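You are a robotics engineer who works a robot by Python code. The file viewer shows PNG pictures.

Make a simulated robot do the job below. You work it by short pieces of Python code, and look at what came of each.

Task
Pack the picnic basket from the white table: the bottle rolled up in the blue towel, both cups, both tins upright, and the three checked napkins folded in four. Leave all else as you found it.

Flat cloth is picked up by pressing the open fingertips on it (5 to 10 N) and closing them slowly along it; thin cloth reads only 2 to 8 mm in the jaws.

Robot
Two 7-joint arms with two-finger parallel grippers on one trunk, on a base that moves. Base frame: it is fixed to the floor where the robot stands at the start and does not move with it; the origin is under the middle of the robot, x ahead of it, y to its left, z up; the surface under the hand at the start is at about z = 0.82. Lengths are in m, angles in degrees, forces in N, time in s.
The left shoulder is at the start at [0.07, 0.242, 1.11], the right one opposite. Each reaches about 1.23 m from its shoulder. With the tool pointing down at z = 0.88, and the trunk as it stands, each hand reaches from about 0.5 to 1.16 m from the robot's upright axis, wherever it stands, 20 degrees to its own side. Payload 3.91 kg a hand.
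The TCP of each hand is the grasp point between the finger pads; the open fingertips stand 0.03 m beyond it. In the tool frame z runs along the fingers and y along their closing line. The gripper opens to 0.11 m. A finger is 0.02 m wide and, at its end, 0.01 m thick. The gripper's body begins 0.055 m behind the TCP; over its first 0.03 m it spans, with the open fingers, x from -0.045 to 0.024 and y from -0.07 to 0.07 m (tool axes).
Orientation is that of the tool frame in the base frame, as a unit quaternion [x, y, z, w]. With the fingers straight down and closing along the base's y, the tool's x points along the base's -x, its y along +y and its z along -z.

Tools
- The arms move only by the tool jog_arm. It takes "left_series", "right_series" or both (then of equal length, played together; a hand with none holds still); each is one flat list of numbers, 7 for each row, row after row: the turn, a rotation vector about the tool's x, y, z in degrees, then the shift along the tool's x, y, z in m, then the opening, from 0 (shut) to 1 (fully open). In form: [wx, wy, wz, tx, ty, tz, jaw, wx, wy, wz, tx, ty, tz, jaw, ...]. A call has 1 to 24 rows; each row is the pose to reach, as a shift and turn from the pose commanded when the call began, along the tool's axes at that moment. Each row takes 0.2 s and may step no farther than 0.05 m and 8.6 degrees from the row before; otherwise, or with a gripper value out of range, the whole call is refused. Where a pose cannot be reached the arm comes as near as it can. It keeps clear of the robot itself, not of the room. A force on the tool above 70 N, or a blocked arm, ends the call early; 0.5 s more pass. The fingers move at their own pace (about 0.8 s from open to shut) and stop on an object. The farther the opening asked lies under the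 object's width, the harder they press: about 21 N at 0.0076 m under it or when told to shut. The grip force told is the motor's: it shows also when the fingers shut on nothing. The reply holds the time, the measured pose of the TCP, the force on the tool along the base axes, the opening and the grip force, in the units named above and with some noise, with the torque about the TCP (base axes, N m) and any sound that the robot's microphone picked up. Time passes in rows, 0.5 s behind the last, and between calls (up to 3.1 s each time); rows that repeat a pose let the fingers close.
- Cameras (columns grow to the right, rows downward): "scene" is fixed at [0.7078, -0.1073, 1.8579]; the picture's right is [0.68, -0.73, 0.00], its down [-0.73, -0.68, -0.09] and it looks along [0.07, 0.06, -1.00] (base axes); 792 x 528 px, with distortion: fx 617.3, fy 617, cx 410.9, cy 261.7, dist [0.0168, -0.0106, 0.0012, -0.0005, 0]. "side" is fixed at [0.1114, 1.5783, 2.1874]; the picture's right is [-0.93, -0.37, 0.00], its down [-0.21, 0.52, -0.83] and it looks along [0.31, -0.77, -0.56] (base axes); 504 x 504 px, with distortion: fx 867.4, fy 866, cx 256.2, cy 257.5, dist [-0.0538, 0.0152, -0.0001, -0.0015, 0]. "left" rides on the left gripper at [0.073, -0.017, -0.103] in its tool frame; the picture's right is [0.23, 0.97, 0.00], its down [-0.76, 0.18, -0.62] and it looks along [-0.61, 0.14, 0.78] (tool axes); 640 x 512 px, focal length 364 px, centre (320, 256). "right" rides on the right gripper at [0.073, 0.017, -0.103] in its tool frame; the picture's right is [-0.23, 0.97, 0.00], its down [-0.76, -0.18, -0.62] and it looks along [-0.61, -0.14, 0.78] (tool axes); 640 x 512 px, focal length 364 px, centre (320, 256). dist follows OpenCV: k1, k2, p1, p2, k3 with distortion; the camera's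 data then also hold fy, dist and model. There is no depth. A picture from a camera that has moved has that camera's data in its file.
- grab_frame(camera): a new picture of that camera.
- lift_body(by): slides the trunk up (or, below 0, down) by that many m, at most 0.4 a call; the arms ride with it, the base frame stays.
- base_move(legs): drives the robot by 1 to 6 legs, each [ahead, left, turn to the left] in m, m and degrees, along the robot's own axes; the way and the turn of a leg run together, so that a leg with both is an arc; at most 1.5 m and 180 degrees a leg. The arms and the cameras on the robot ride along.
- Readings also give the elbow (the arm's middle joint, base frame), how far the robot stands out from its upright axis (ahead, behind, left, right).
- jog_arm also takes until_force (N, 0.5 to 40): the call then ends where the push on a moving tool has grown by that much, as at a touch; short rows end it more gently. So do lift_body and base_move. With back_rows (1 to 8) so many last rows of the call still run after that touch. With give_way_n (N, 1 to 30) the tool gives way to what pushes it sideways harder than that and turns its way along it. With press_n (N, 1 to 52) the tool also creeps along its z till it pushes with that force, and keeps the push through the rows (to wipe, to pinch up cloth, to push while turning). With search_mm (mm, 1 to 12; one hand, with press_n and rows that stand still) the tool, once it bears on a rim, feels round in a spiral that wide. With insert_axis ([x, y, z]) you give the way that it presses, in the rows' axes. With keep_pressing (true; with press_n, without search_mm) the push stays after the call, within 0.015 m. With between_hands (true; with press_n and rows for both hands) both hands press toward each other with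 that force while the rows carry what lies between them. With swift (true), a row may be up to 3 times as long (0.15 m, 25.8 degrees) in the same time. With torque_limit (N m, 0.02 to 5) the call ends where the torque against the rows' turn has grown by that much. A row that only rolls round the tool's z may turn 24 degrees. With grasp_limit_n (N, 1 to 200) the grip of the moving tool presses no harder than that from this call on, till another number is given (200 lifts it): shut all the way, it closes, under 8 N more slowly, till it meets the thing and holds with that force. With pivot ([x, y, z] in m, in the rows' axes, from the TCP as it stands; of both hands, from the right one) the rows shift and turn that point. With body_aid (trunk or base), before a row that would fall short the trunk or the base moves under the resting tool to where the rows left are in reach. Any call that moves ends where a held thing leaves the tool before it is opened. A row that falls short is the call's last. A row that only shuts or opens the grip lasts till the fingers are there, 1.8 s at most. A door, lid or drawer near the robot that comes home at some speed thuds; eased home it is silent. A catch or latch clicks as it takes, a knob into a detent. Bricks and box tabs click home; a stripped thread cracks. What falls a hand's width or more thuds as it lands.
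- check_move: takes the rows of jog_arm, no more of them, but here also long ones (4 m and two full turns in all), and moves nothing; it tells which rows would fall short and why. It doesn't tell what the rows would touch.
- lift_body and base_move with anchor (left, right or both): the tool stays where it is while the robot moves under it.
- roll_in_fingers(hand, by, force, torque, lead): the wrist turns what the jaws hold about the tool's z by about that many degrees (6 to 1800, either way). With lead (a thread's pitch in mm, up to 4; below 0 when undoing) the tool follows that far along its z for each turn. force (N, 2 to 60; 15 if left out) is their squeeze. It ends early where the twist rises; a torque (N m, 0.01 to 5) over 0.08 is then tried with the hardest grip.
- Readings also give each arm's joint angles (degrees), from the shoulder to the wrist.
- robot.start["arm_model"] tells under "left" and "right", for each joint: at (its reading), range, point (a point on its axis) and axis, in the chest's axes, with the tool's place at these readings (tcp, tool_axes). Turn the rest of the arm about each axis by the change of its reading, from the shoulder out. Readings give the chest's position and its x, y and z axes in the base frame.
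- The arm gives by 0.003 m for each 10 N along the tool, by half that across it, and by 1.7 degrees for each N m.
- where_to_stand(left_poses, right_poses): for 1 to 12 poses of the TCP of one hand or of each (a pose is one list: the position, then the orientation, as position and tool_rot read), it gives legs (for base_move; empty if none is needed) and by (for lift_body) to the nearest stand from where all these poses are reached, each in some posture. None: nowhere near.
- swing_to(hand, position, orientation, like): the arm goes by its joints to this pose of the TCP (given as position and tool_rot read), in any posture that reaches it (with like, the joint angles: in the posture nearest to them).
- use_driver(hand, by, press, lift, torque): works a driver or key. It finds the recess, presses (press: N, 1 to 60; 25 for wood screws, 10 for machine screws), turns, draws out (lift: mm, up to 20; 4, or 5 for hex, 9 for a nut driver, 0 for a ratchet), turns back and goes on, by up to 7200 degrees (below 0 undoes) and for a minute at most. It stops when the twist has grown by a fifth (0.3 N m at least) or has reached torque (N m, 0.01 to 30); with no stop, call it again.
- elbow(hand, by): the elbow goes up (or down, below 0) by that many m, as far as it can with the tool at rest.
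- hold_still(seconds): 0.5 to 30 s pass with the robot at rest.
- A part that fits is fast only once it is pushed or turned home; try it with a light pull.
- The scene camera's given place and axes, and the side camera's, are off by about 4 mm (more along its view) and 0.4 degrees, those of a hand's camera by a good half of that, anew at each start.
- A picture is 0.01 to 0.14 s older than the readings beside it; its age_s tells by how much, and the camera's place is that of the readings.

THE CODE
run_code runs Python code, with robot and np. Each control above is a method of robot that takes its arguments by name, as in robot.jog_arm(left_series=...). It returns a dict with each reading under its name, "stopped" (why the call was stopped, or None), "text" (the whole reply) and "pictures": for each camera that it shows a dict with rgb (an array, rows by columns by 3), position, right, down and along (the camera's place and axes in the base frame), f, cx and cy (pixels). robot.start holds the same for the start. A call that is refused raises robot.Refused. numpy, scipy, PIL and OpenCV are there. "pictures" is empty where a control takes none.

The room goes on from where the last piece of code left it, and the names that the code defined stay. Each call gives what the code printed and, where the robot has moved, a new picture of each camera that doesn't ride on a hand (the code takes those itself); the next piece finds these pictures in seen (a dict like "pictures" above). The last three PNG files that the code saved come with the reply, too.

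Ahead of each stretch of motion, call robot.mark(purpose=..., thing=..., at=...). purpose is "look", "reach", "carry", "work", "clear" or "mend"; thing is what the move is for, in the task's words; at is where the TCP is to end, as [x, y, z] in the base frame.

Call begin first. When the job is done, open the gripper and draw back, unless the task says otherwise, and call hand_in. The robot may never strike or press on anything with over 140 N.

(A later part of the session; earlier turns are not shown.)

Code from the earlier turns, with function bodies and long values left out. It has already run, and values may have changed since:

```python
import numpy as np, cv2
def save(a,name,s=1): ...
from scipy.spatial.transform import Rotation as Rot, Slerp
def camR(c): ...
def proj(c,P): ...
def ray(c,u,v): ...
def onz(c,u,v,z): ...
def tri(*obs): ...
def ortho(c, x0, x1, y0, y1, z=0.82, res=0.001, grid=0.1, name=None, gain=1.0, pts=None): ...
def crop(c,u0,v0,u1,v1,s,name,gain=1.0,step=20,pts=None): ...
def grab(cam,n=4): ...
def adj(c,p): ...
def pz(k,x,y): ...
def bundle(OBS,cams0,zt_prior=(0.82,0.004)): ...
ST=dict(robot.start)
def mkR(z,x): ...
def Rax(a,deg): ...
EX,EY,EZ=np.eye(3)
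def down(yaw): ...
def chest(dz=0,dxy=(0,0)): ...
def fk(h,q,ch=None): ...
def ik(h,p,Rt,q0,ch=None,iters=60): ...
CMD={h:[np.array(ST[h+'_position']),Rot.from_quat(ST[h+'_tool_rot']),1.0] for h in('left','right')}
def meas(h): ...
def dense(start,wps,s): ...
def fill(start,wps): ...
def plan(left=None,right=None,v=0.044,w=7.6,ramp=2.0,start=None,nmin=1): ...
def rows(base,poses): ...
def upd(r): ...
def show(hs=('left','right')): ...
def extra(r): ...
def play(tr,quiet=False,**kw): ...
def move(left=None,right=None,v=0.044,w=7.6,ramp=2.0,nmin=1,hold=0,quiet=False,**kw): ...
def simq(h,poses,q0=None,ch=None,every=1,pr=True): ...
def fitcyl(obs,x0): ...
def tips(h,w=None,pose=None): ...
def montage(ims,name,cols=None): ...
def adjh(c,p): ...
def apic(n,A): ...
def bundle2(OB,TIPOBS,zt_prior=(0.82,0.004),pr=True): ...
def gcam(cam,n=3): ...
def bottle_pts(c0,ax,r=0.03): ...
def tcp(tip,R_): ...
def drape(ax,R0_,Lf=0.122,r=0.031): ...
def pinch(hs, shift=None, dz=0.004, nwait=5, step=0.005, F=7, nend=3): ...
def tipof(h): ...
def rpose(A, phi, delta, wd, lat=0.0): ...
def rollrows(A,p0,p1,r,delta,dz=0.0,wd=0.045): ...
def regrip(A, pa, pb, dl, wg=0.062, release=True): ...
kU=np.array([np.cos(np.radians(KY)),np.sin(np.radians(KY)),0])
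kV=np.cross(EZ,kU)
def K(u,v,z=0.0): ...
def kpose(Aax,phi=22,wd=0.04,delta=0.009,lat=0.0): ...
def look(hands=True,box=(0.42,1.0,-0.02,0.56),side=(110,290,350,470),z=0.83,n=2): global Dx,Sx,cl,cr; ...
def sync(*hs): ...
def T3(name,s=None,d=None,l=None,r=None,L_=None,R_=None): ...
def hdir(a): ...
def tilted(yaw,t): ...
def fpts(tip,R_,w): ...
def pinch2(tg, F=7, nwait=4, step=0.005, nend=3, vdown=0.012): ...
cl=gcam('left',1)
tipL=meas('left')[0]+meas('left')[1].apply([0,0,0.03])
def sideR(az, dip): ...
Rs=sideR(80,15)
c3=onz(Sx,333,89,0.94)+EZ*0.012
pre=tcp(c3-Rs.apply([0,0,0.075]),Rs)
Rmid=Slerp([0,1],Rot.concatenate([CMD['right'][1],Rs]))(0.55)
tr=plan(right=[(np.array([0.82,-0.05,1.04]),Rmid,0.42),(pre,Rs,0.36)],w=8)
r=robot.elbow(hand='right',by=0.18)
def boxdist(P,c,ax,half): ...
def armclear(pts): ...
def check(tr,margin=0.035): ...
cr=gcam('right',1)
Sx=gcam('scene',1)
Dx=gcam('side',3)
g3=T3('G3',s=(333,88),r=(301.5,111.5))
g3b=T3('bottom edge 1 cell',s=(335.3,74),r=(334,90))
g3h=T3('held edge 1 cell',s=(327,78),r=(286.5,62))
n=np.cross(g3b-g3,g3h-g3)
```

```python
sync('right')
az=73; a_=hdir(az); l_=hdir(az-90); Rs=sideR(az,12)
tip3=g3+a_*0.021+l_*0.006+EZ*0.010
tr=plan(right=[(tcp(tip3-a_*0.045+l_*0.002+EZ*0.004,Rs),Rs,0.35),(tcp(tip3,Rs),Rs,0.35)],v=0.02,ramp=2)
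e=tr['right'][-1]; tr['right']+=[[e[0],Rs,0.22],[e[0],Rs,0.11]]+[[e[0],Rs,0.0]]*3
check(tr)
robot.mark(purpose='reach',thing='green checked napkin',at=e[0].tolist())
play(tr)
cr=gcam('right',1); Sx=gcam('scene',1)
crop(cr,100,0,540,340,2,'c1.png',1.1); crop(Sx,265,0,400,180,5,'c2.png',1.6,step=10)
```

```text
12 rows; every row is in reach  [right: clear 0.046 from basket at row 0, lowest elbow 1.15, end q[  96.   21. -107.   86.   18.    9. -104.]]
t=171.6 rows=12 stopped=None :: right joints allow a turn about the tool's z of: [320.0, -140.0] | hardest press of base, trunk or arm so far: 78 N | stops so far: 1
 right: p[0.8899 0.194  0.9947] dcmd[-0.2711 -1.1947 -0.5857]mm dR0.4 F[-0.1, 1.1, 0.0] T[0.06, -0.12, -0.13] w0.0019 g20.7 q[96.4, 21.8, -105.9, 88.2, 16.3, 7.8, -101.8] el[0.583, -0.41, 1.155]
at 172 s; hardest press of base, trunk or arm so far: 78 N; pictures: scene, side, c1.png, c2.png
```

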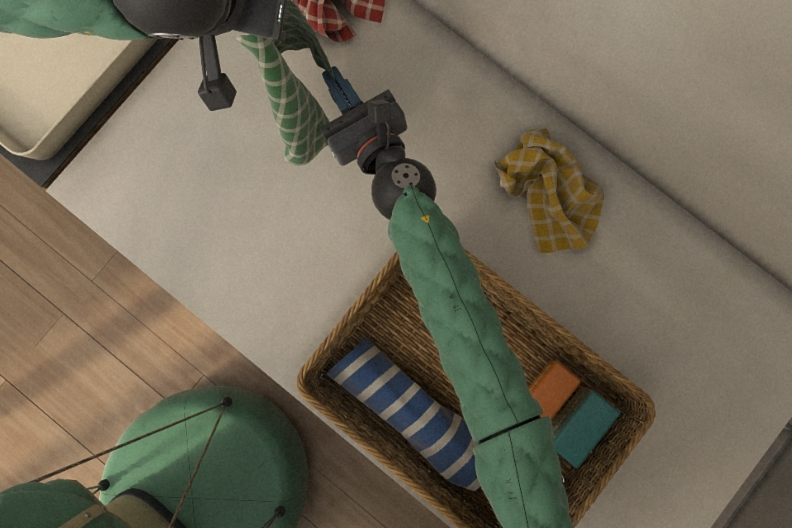

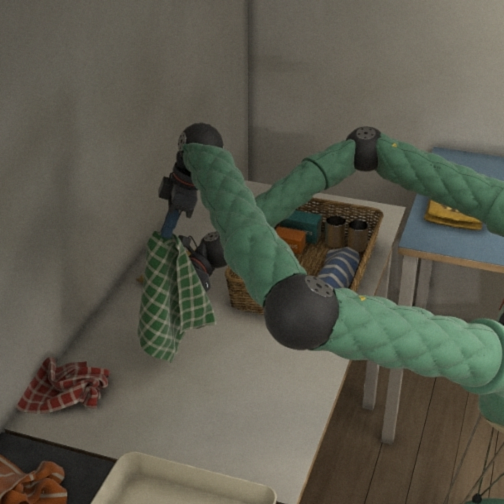

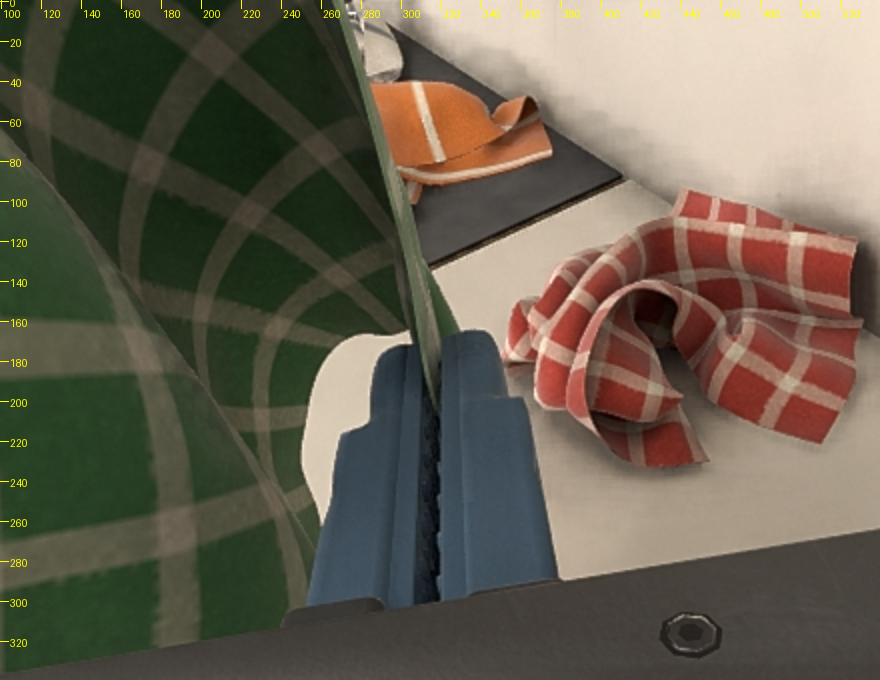

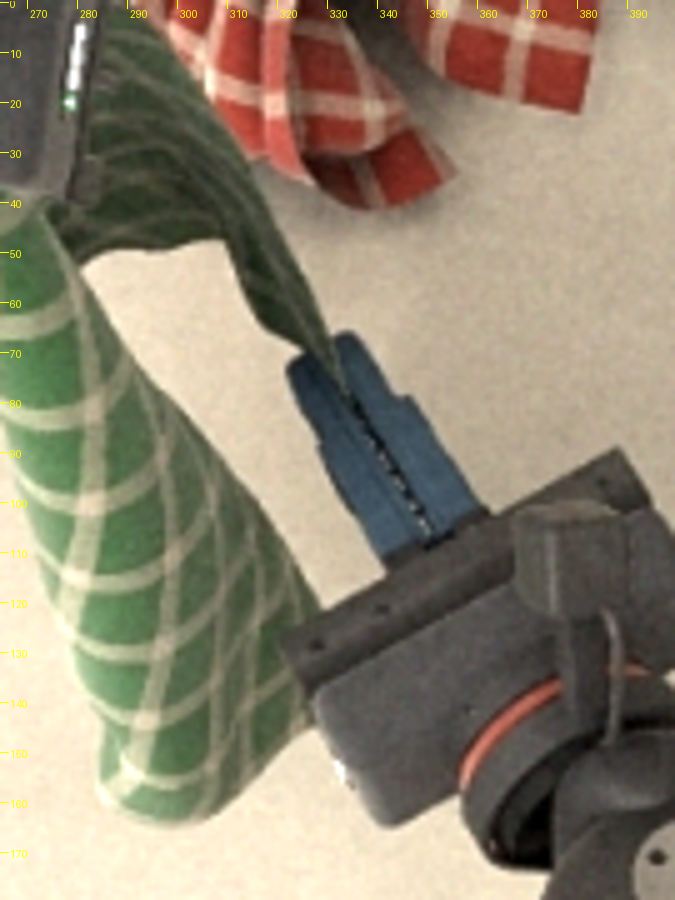

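```python
def mtip(h): p,r_=meas(h); return p+r_.apply([0,0,0.03])
sync('left','right')
tl,tr_=mtip('left'),mtip('right'); print(tl,tr_,np.linalg.norm(tl-tr_))
MA=15; m_=hdir(MA); e_=hdir(MA+90)     # laying direction, and along the held edge (to the left)
RLf=tilted(28.5-70+MA,15); RRf=Rax(m_,12)*down(MA-90)
print(RRf.apply([0,0,1]))
mid1=np.array([0.775,0.215,1.125]); D1_=0.222
def swingwps(tl,tr_,mid1,dirf,Df,RLf,RRf,ss=(0.25,0.5,0.75,1.0),sag=0.015,lift=0.02):
    mid0=(tl+tr_)/2; v0=tl-tr_; D0=np.linalg.norm(v0); v0=v0/D0
    ax=np.cross(v0,dirf); ang=np.degrees(np.arctan2(np.linalg.norm(ax),v0@dirf))
    sL=Slerp([0,1],Rot.concatenate([CMD['left'][1],RLf])); sR=Slerp([0,1],Rot.concatenate([CMD['right'][1],RRf]))
    wl=[];wr=[]
    for s in ss:
        d=Rax(ax,ang*s).apply(v0)*(D0+(Df-D0)*s-sag*np.sin(np.pi*s)); mid=mid0+(mid1-mid0)*s+EZ*lift*np.sin(np.pi*s)
        wl.append((tcp(mid+d/2,sL(s)),sL(s),0.0)); wr.append((tcp(mid-d/2,sR(s)),sR(s),0.0))
    return wl,wr
wl,wr=swingwps(tl,tr_,mid1,e_,D1_,RLf,RRf)
tr=plan(wl,wr,v=0.03,w=5.5,ramp=2.5); simq('right',tr['right'],every=2); check(tr)
```

```text
[0.8493 0.2395 1.207 ] [0.8986 0.222  0.9884] 0.2247641580169022
[-0.0538  0.2008 -0.9781]
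0 [0.889 0.192 0.997] e0.0000 [  97.   21. -108.   87.   16.   10. -101.] el [ 0.59 -0.4   1.16] wr [0.84 0.01 1.04]
2 [0.882 0.173 1.019] e0.0000 [ 108.   20. -119.   87.   17.   15.  -96.] el [ 0.57 -0.39  1.25] wr [0.84 0.   1.09]
4 [0.873 0.153 1.046] e0.0000 [ 119.   16. -129.   87.   15.   23.  -89.] el [ 0.55 -0.36  1.34] wr [ 0.84 -0.01  1.14]
6 [0.861 0.137 1.073] e0.0000 [ 127.   12. -137.   86.   12.   31.  -84.] el [ 0.52 -0.32  1.41] wr [ 0.84 -0.01  1.19]
8 [0.849 0.123 1.097] e0.0000 [ 133.    7. -142.   85.    9.   40.  -81.] el [ 0.49 -0.29  1.45] wr [0.84 0.   1.24]
10 [0.835 0.112 1.118] e0.0000 [ 135.    6. -142.   84.   -2.   47.  -74.] el [ 0.47 -0.28  1.47] wr [0.84 0.02 1.28]
12 [0.82  0.105 1.138] e0.0000 [ 138.    3. -143.   83.   -8.   55.  -72.] el [ 0.46 -0.25  1.49] wr [0.83 0.04 1.32]
14 [0.807 0.102 1.153] e0.0000 [ 140.    1. -144.   82.  -12.   62.  -71.] el [ 0.44 -0.23  1.5 ] wr [0.82 0.06 1.34]
15 [0.805 0.102 1.154] e0.0000 [ 141.    1. -144.   82.  -12.   62.  -71.] el [ 0.44 -0.22  1.51] wr [0.82 0.06 1.34]
16 rows; every row is in reach  [left: clear 0.157 from table at row 15, lowest elbow 1.26, end q[ 122.   59. -105.  108.  -76.   83. -159.]] [right: clear 0.054 from basket at row 0, lowest elbow 1.16, end q[ 141.    1. -144.   82.  -12.   62.  -71.]]
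at 172 s; hardest press of base, trunk or arm so far: 78 N; pictures: scene, side
```

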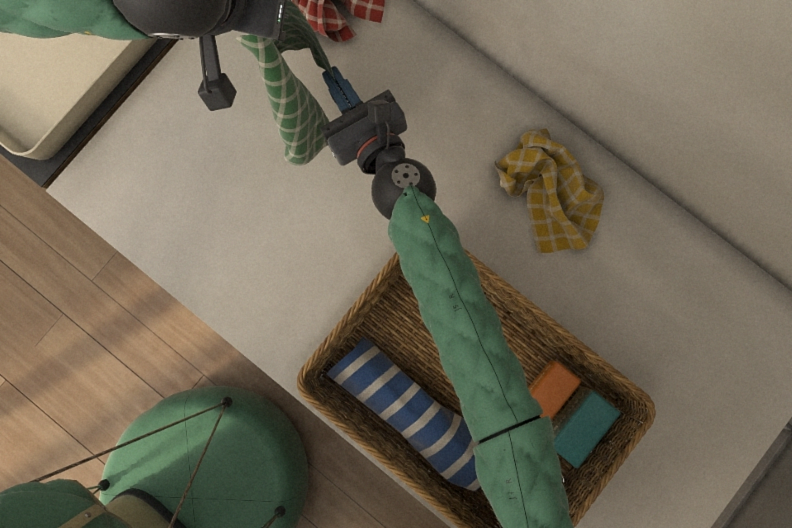

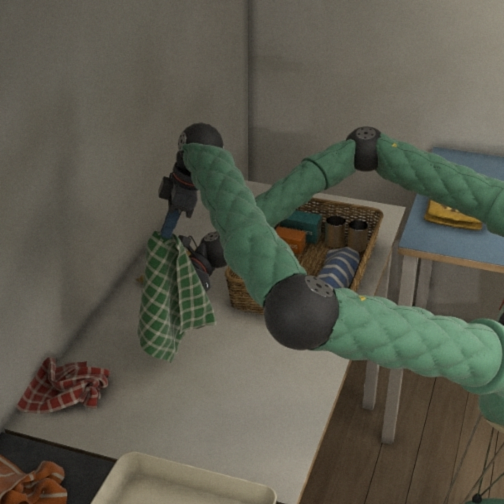

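```python
robot.mark(purpose='work',thing='green checked napkin',at=wl[-1][0].tolist())
play(tr)
look(box=(0.5,1.05,-0.05,0.5),side=(90,170,330,420),z=0.9,n=1)
```

```text
t=175.9 rows=16 stopped=None :: left joints allow a turn about the tool's z of: [10.0, -340.0] | right joints allow a turn about the tool's z of: [240.0, -130.0] | hardest press of base, trunk or arm so far: 78 N | stops so far: 1
 left: p[0.7388 0.3239 1.1547] dcmd[-0.5223 -1.7823  0.7222]mm dR0.8 F[0.0, 0.3, -0.7] T[-0.03, -0.01, 0.0] w0.0024 g3.0 q[122.5, 59.4, -104.2, 108.8, -75.6, 84.1, -157.9] el[0.333, 0.69, 1.264]
 right: p[0.8057 0.1014 1.1546] dcmd[ 0.3567 -0.3574  0.2556]mm dR0.4 F[-0.4, 0.3, -0.3] T[-0.03, -0.08, -0.06] w0.0019 g21.0 q[134.1, 9.2, -129.6, 83.1, -30.1, 65.9, -58.3] el[0.473, -0.3, 1.465]
at 177 s; hardest press of base, trunk or arm so far: 78 N; pictures: scene, side, a.png, b.png
```

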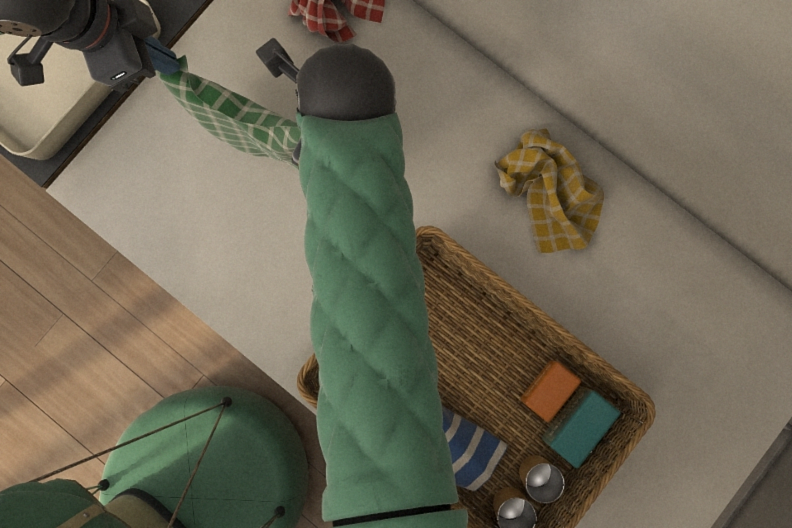

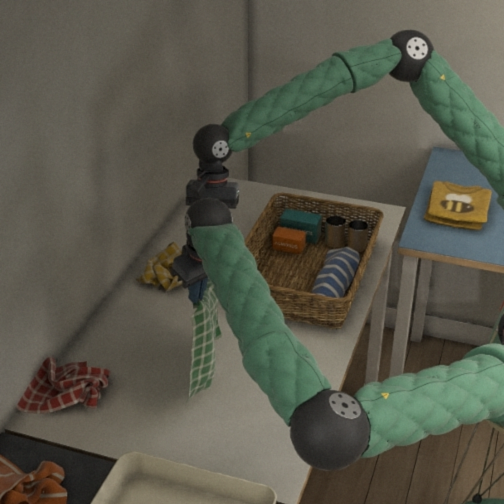

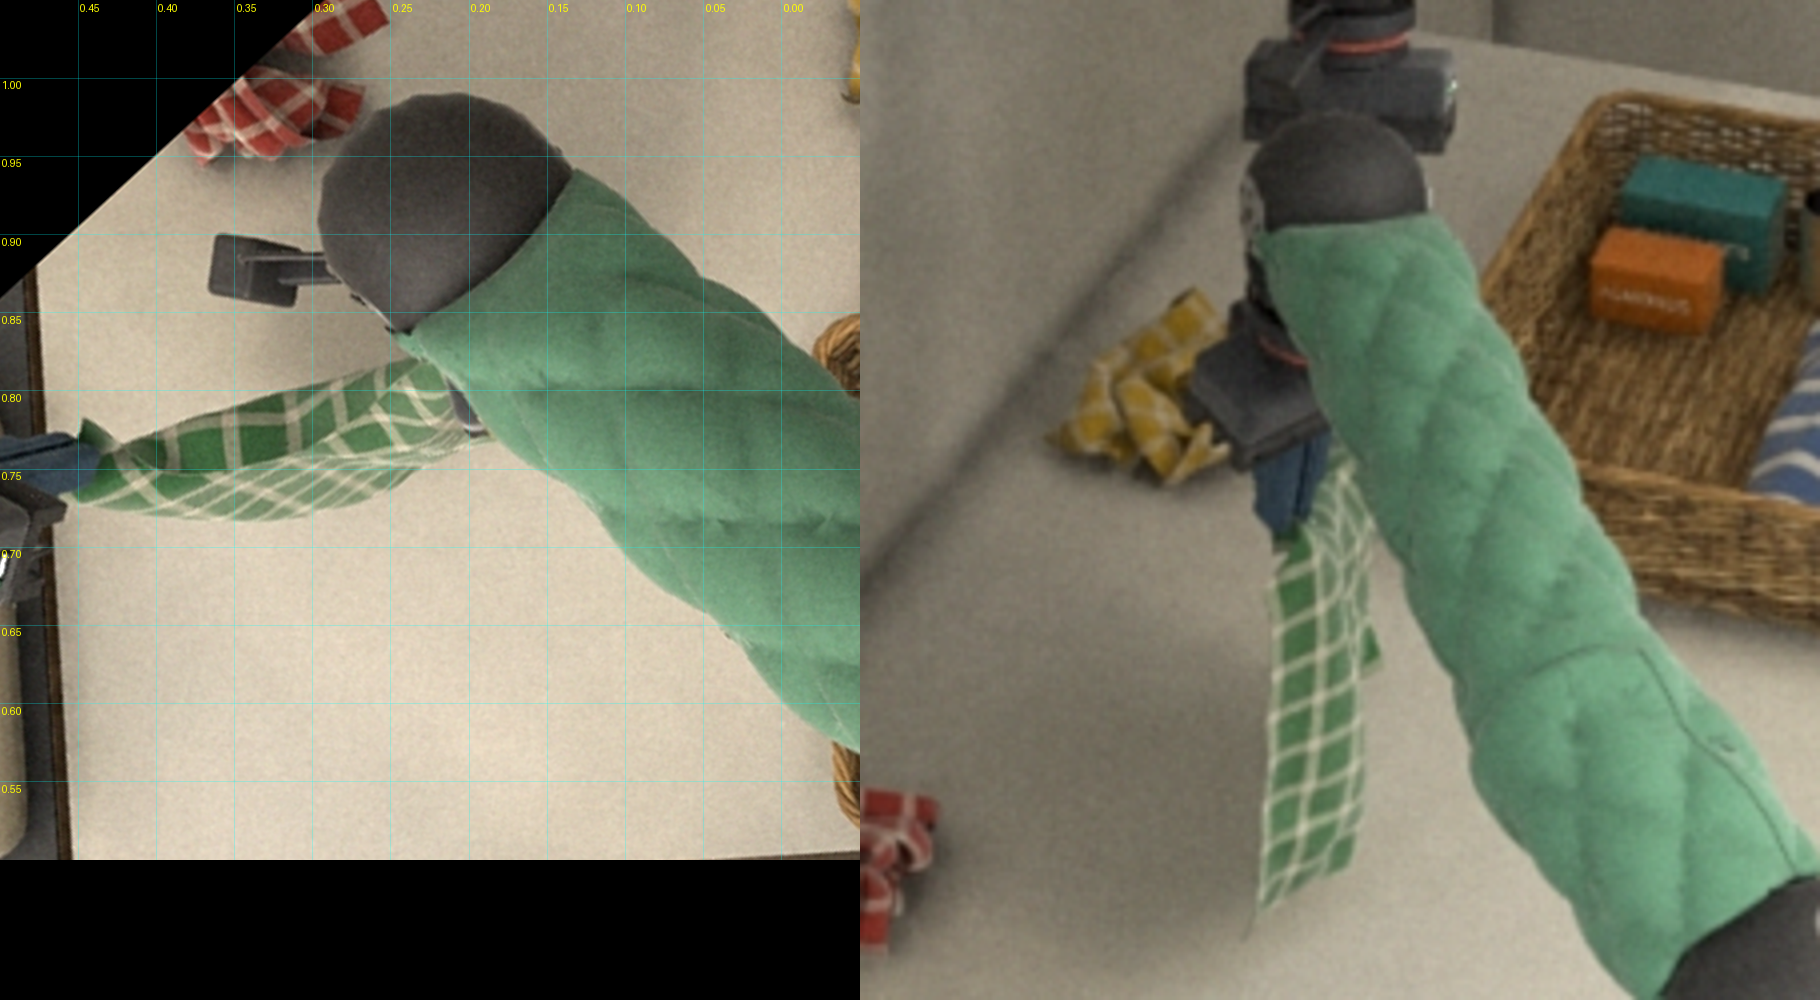

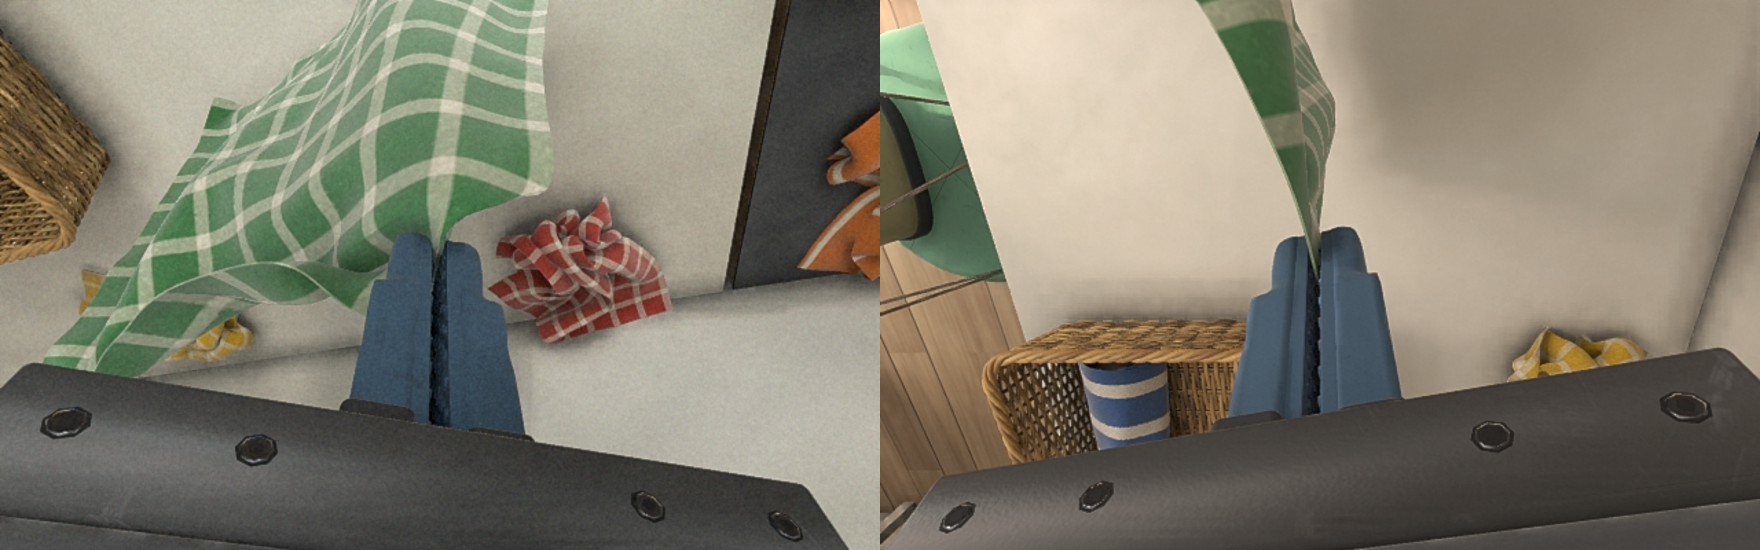

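```python
tl,tr_=mtip('left'),mtip('right'); print(tl,tr_)
g4=T3('G4',d=(220.3,336),l=(156,70.5))
def onplane(c,u,v,p0,n):
    d=ray(c,u,v); return c['position']+d*((p0-c['position'])@n)/(d@n)
print('G1',[onplane(Dx,187,404.5,tl+e_*k,e_) for k in(0.02,0.035,0.05)])
crop(Dx,170,270,240,415,7,'c1.png',1.6,step=10); crop(cl,0,0,440,300,3,'c2.png',1.4)
```

```text
[0.7454 0.3203 1.1257] [0.8041 0.1076 1.1253]
G4 [0.7843 0.1156 0.8579] [[0.8, 0.1], [1.4, 1.7]]
G1 [array([0.765 , 0.3462, 0.8461]), array([0.7578, 0.3598, 0.8609]), array([0.7505, 0.3734, 0.8757])]
at 177 s; hardest press of base, trunk or arm so far: 78 N; pictures: c1.png, c2.png
```

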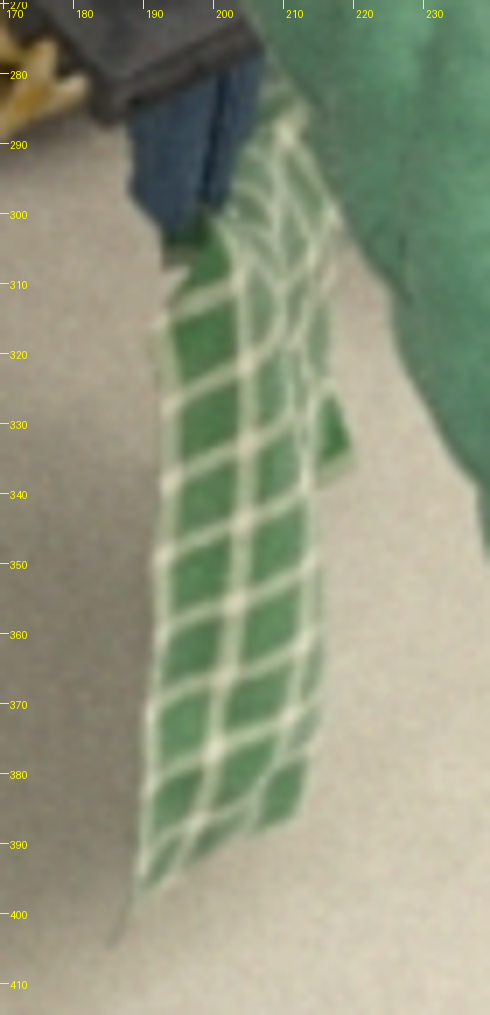

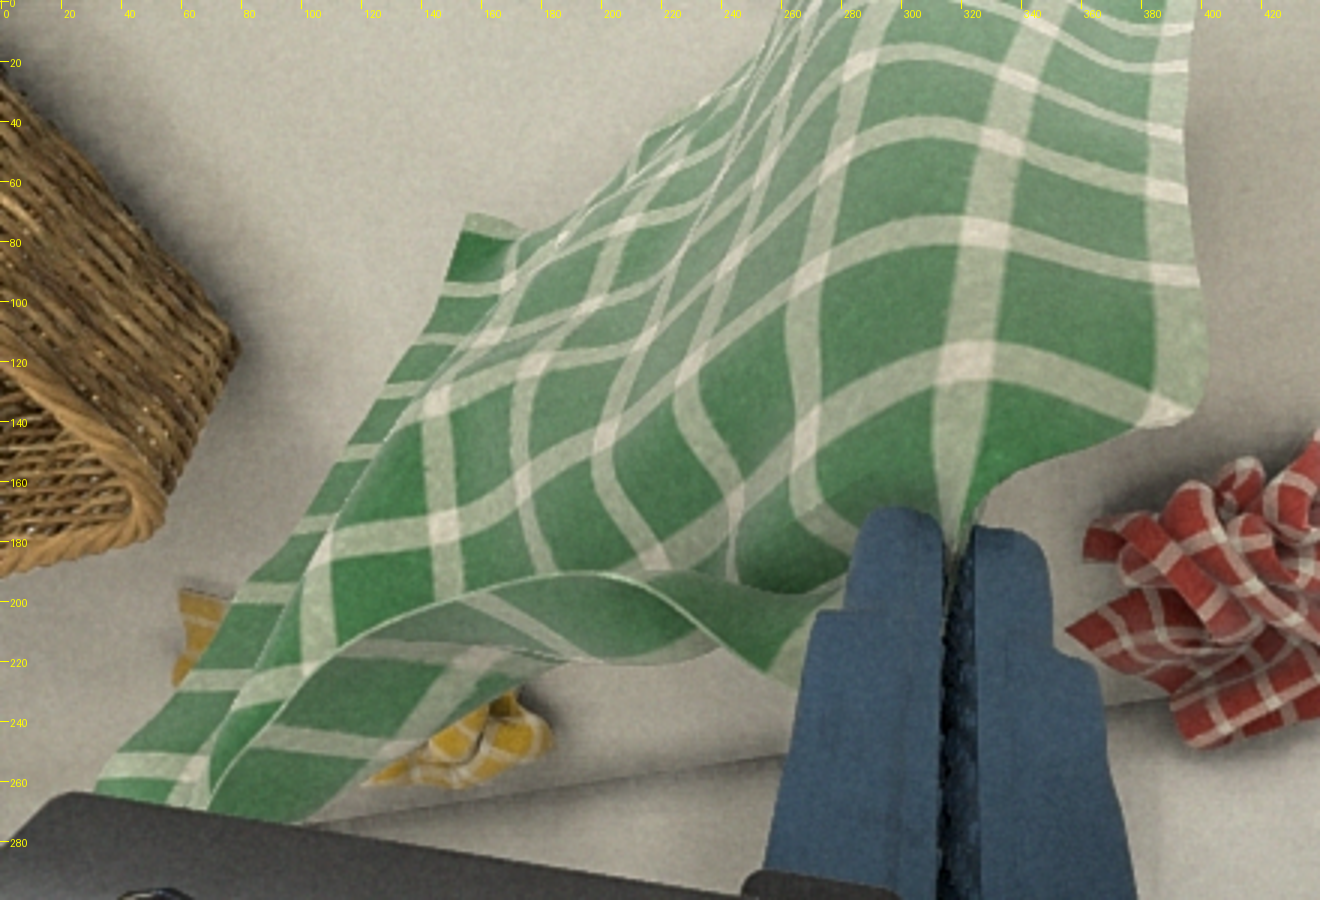

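```python
mid=(tl+tr_)/2; mid[2]=0
def both(s,z,Dd,tiltR=0,RL_=None,de=0.0):
    c_=mid+m_*s+EZ*z+e_*de; RL_=RL_ or RLf; RR_=Rax(e_,tiltR)*RRf
    return (tcp(c_+e_*Dd/2,RL_),RL_,0.0),(tcp(c_-e_*Dd/2,RR_),RR_,0.0)
W=[both(-0.003,1.108,0.234),both(-0.05,1.058,0.237,-5),both(-0.11,1.003,0.237,-8),both(-0.168,0.953,0.237,0),both(-0.135,0.935,0.237,12),both(-0.09,0.905,0.237,25)]
tr=plan([w[0] for w in W],[w[1] for w in W],v=0.02,w=5,ramp=2); check(tr)
robot.mark(purpose='work',thing='green checked napkin',at=W[-1][0][0].tolist())
play(tr)
NB=dict(box=(0.5,0.95,-0.02,0.45),side=(150,280,330,450))
look(**NB,z=0.823)
```

```text
21 rows; every row is in reach  [left: clear 0.153 from tray at row 20, lowest elbow 1.18, end q[ 111.   66. -113.  126.  -94.   70. -147.]] [right: clear 0.126 from basket at row 20, lowest elbow 1.35, end q[ 119.    8. -134.   88.  -26.   71.  -58.]]
t=181.7 rows=21 stopped=None :: left joints allow a turn about the tool's z of: [20.0, -320.0] | right joints allow a turn about the tool's z of: [240.0, -140.0] | hardest press of base, trunk or arm so far: 78 N | stops so far: 1
 left: p[0.6486 0.3056 0.9352] dcmd[-1.6162 -2.9556  1.2222]mm dR0.7 F[0.1, 0.5, -0.5] T[-0.07, -0.02, -0.02] w0.0024 g2.8 q[111.4, 67.0, -112.3, 126.9, -93.1, 70.2, -146.6] el[0.302, 0.727, 1.183]
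 right: p[0.7309 0.0732 0.9324] dcmd[-1.1984 -0.1516  0.8049]mm dR0.3 F[0.2, -0.3, 0.5] T[0.04, 0.01, -0.05] w0.0019 g21.2 q[115.3, 12.9, -125.7, 89.3, -34.8, 73.3, -50.7] el[0.562, -0.334, 1.316]
at 182 s; hardest press of base, trunk or arm so far: 78 N; pictures: scene, side, a.png, b.png
```

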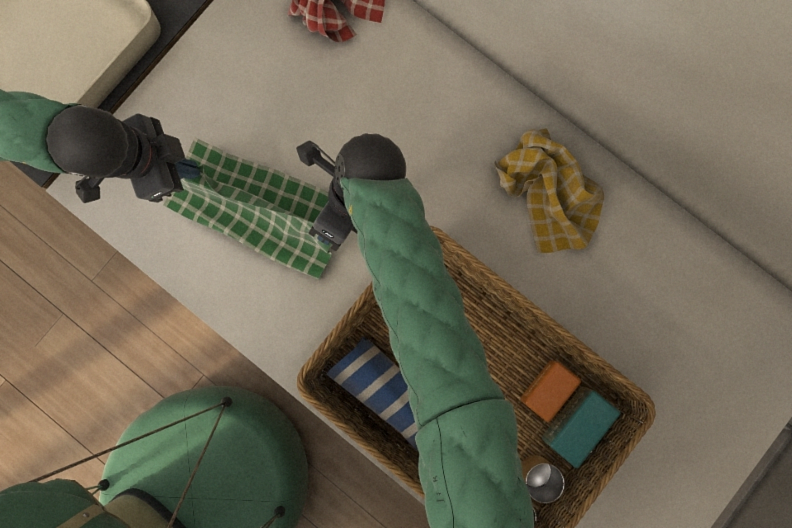

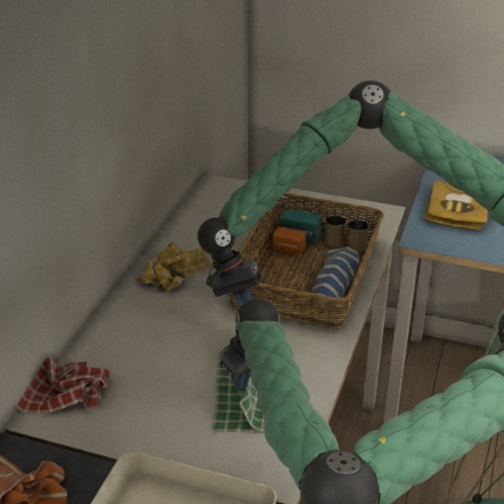

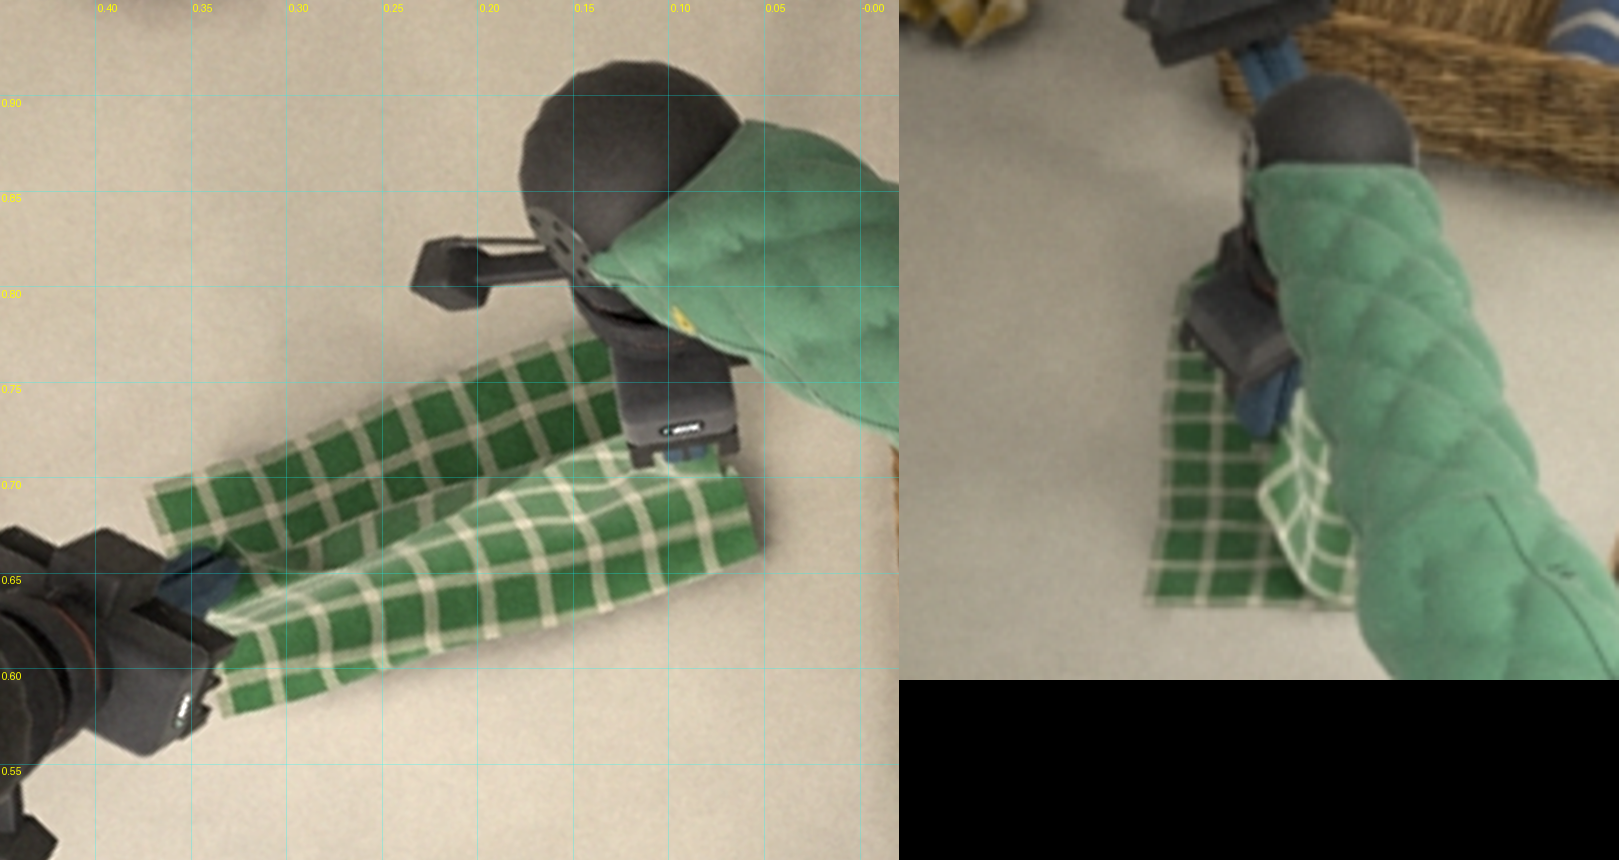

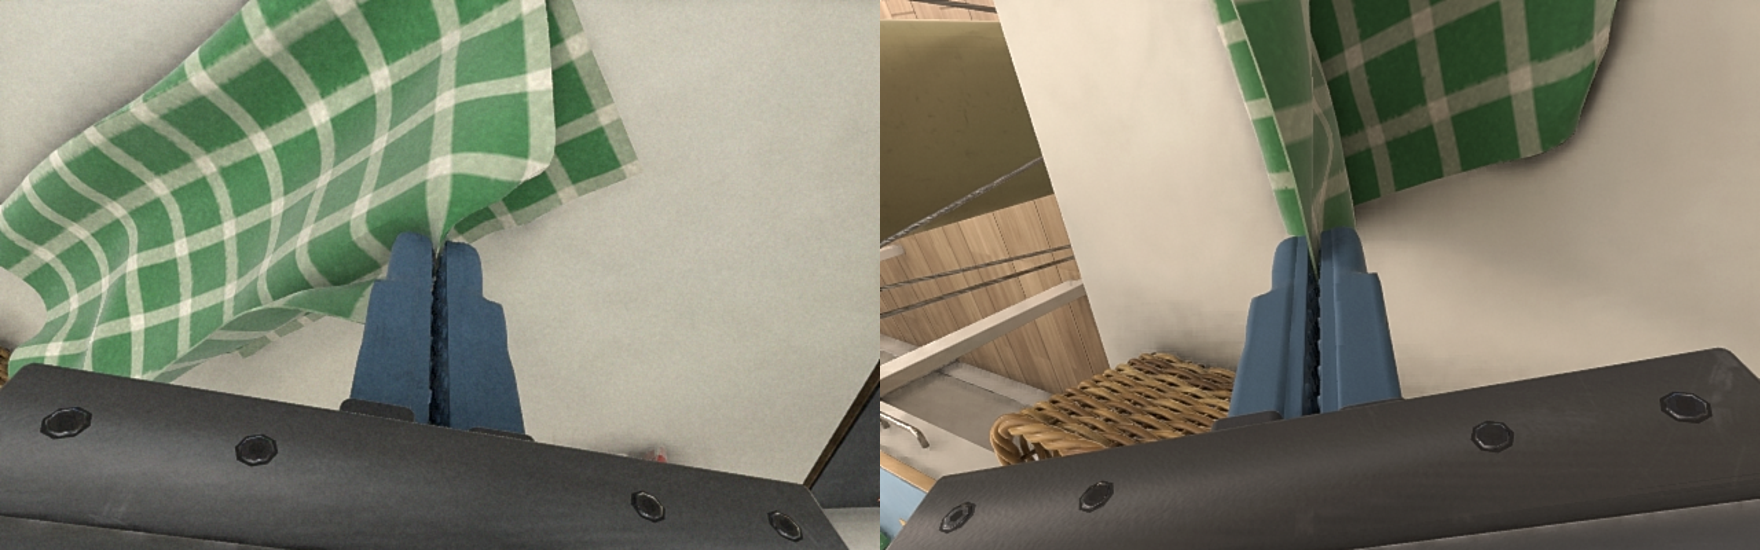

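```python
a=ortho(cr,0.68,0.86,0.02,0.2,z=0.823,res=0.00022,grid=0.02); b=ortho(cl,0.6,0.78,0.24,0.42,z=0.823,res=0.00022,grid=0.02,gain=1.3)
montage([b,a],'c1.png'); print(mtip('left'),mtip('right'))
```

```text
[0.6553 0.3019 0.9062] [0.7174 0.0762 0.9058]
at 182 s; hardest press of base, trunk or arm so far: 78 N; pictures: c1.png
```

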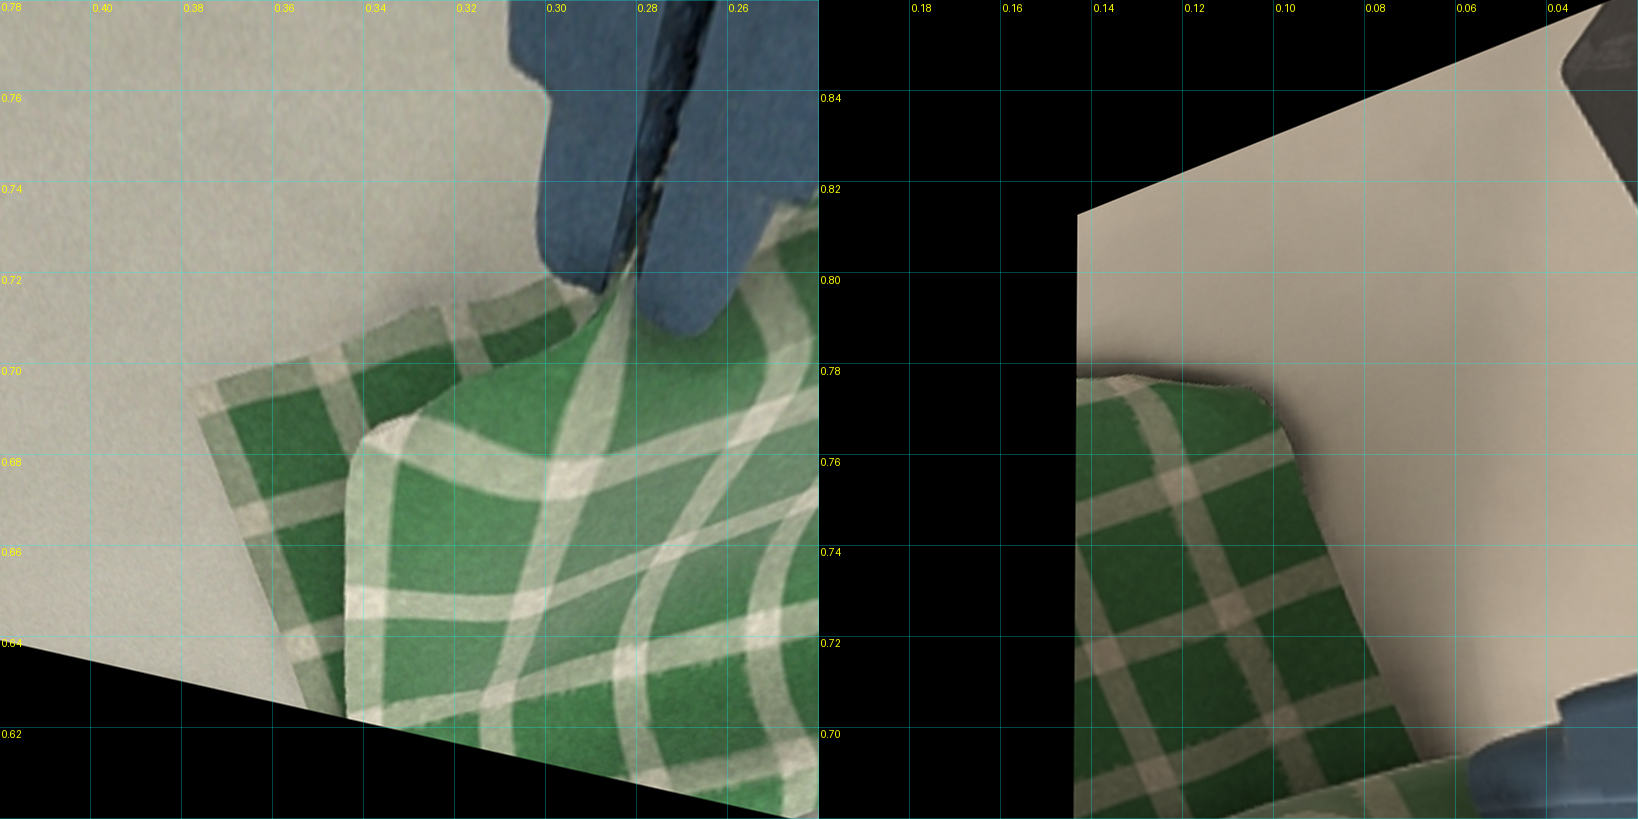

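```python
sync('left','right')
MA=19.5; m_=hdir(MA); e_=hdir(MA+90)
cL=np.array([0.695,0.378,0.0]); cR=np.array([0.790,0.108,0.0])
fL=cL-m_*0.034-e_*0.034+EZ*0.830; fR=cR-m_*0.021+e_*0.011+EZ*0.836
RRe=Rax(e_,47)*Rax(m_,8)*down(MA-90); RLe=tilted(-25.5,12)
sR=Slerp([0,1],Rot.concatenate([CMD['right'][1],RRe]))
wl=[(tcp(fL-m_*0.010-e_*0.007+EZ*0.035,RLe),RLe,0.0),(tcp(fL,RLe),RLe,0.0)]
wr=[(tcp(fR-m_*0.022-e_*0.006+EZ*0.035,sR(0.6)),sR(0.6),0.0),(tcp(fR,RRe),RRe,0.0)]
tr=plan(wl,wr,v=0.015,w=5,ramp=2); check(tr)
robot.mark(purpose='work',thing='green checked napkin',at=wl[-1][0].tolist())
play(tr); look(**NB,z=0.825)
```

```text
10 rows; every row is in reach  [left: clear 0.097 from tray at row 9, lowest elbow 1.16, end q[ 106.   66. -116.  121.  -97.   67. -149.]] [right: clear 0.053 from table at row 9, lowest elbow 1.18, end q[ 100.   -2. -128.   59.  -29.  102.  -60.]]
t=184.4 rows=10 stopped=None :: left joints allow a turn about the tool's z of: [20.0, -320.0] | right joints allow a turn about the tool's z of: [240.0, -120.0] | hardest press of base, trunk or arm so far: 78 N | stops so far: 1
 left: p[0.6681 0.3365 0.8593] dcmd[-0.5699 -0.786  -0.0444]mm dR0.4 F[0.4, -0.1, 0.1] T[-0.04, 0.01, 0.0] w0.0024 g2.7 q[106.3, 66.7, -115.6, 122.6, -96.9, 67.0, -149.3] el[0.31, 0.726, 1.161]
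 right: p[0.7888 0.1145 0.8558] dcmd[ 0.3928 -0.1761 -0.4608]mm dR0.4 F[0.4, 0.4, 1.2] T[0.03, -0.02, -0.06] w0.0019 g21.0 q[101.4, -0.7, -127.4, 61.4, -29.1, 100.8, -59.2] el[0.604, -0.207, 1.193]
at 185 s; hardest press of base, trunk or arm so far: 78 N; pictures: scene, side, a.png, b.png
```

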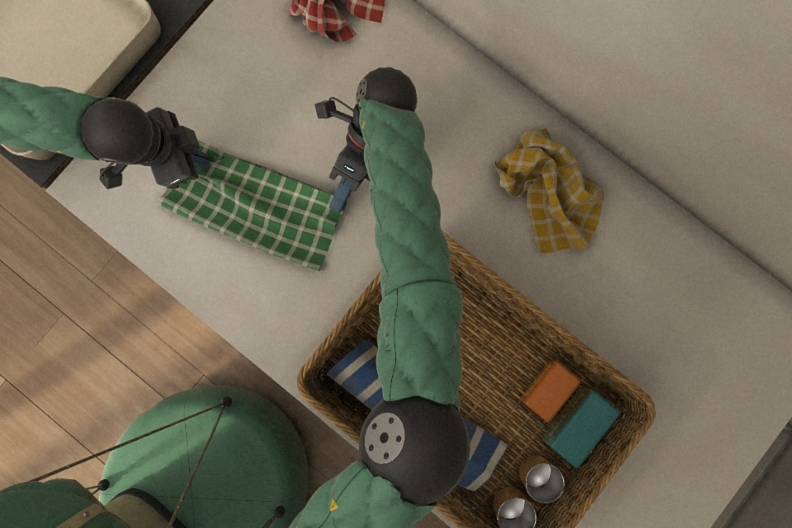

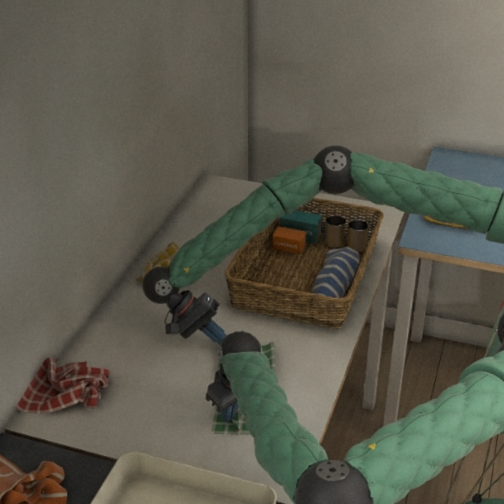

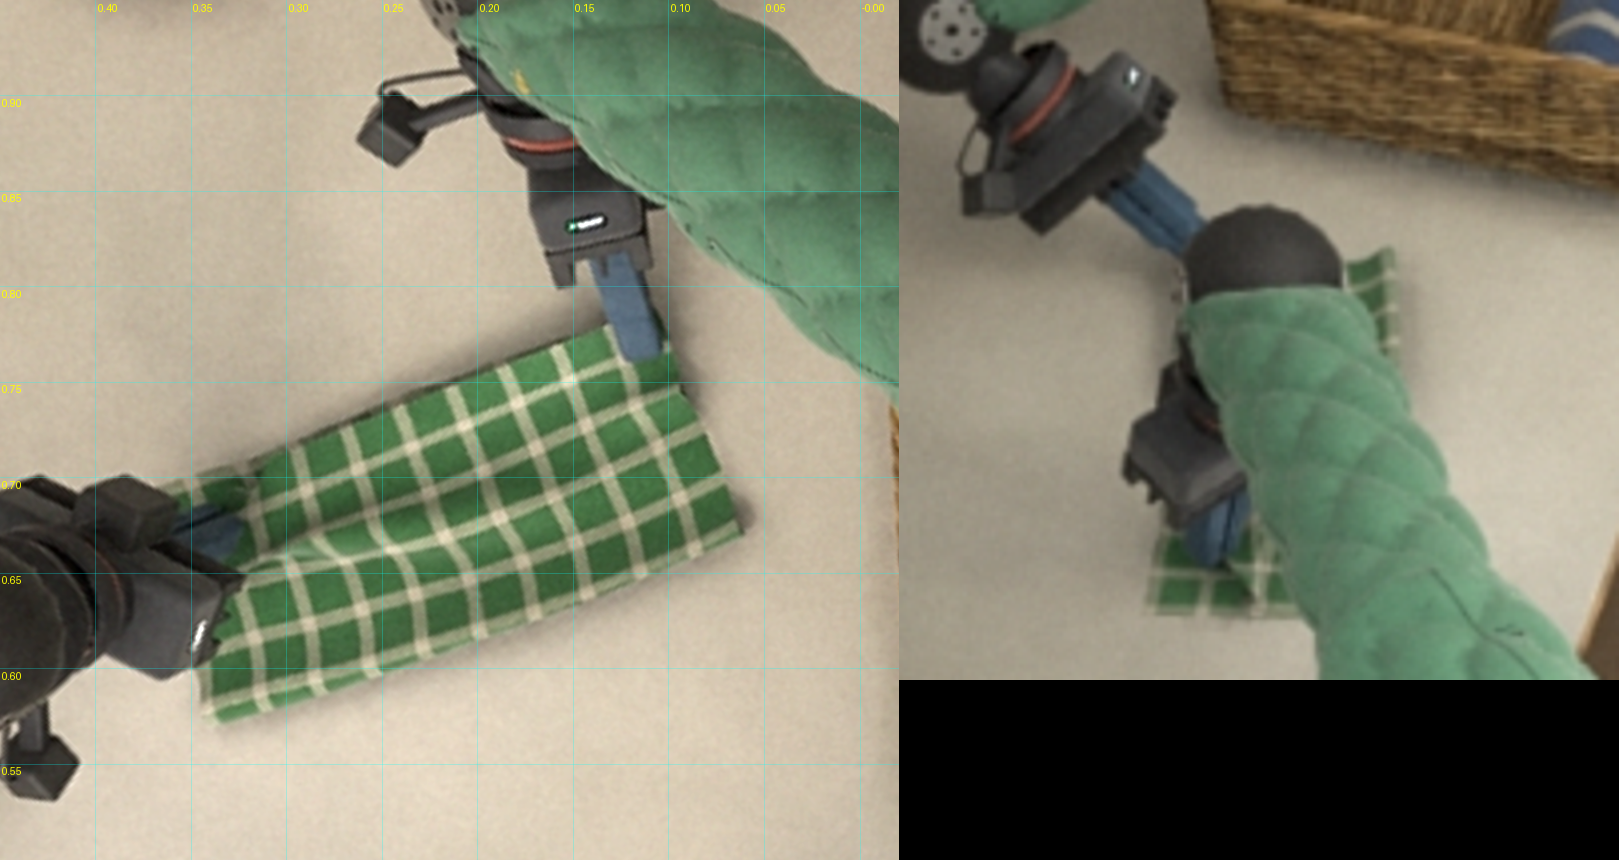

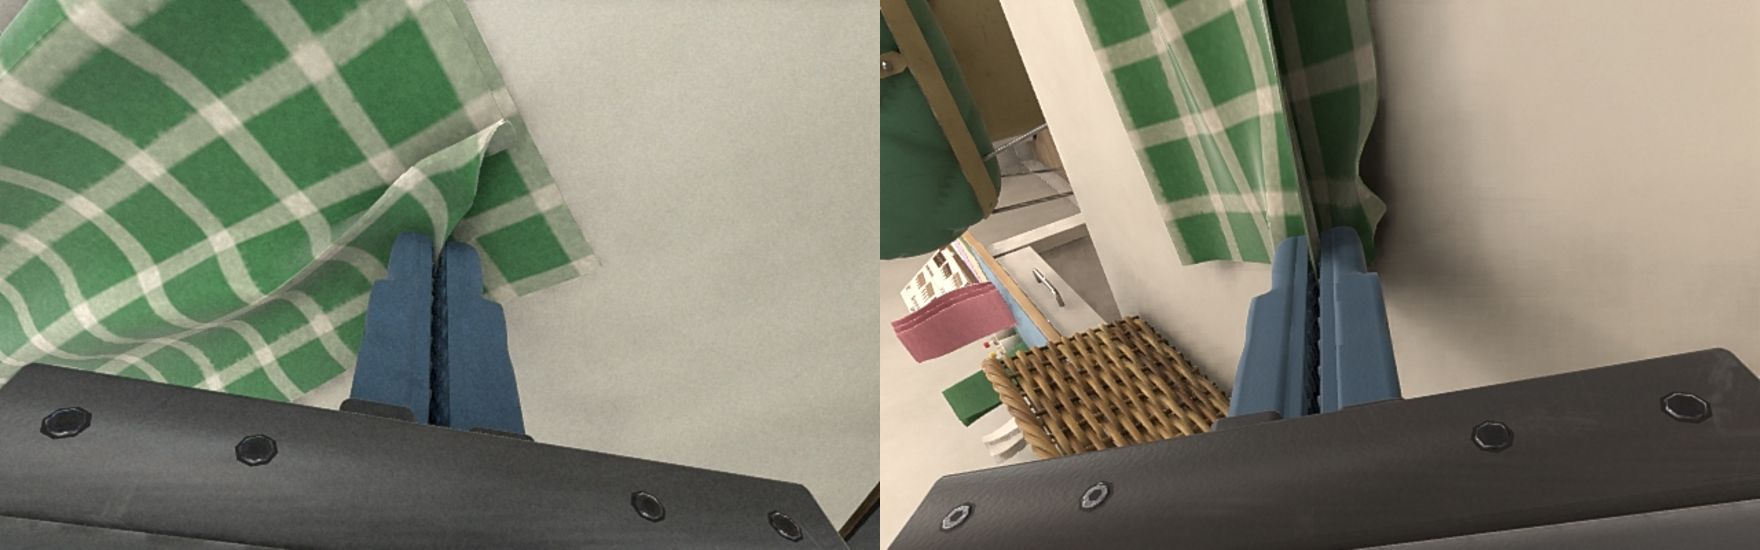

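```python
def unpinch(h,outdir,wend=0.036,F=3,dz=0.004,nwait=3,step=0.007):
    p,R_,j=CMD[h]; p=p-EZ*dz; o=[[p,R_,j]]*nwait
    n=int(np.ceil(wend/step))
    for w in np.linspace(0,wend,n+1)[1:]: o.append([p+outdir*max(0,w-0.003)/2,R_,w/0.11])
    return play({h:o},press_n=F)
robot.mark(purpose='work',thing='green checked napkin',at=CMD['left'][0].tolist())
r=unpinch('left',(m_+e_)/np.sqrt(2))
cl=gcam('left',1); crop(cl,60,0,560,320,2,'c1.png',1.4)
```

```text
t=186.7 rows=9 stopped=None :: left joints allow a turn about the tool's z of: [20.0, -320.0] | hardest press of base, trunk or arm so far: 78 N | stops so far: 1
 left: p[0.676  0.3519 0.8535] dcmd[0. 0. 0.]mm dR0.0 F[-0.1, -1.0, 3.7] T[-0.13, 0.07, 0.0] w0.036 g0.4 q[105.4, 67.5, -115.3, 121.0, -96.3, 66.5, -151.4] el[0.304, 0.729, 1.1561]
at 187 s; hardest press of base, trunk or arm so far: 78 N; pictures: scene, side, c1.png
```

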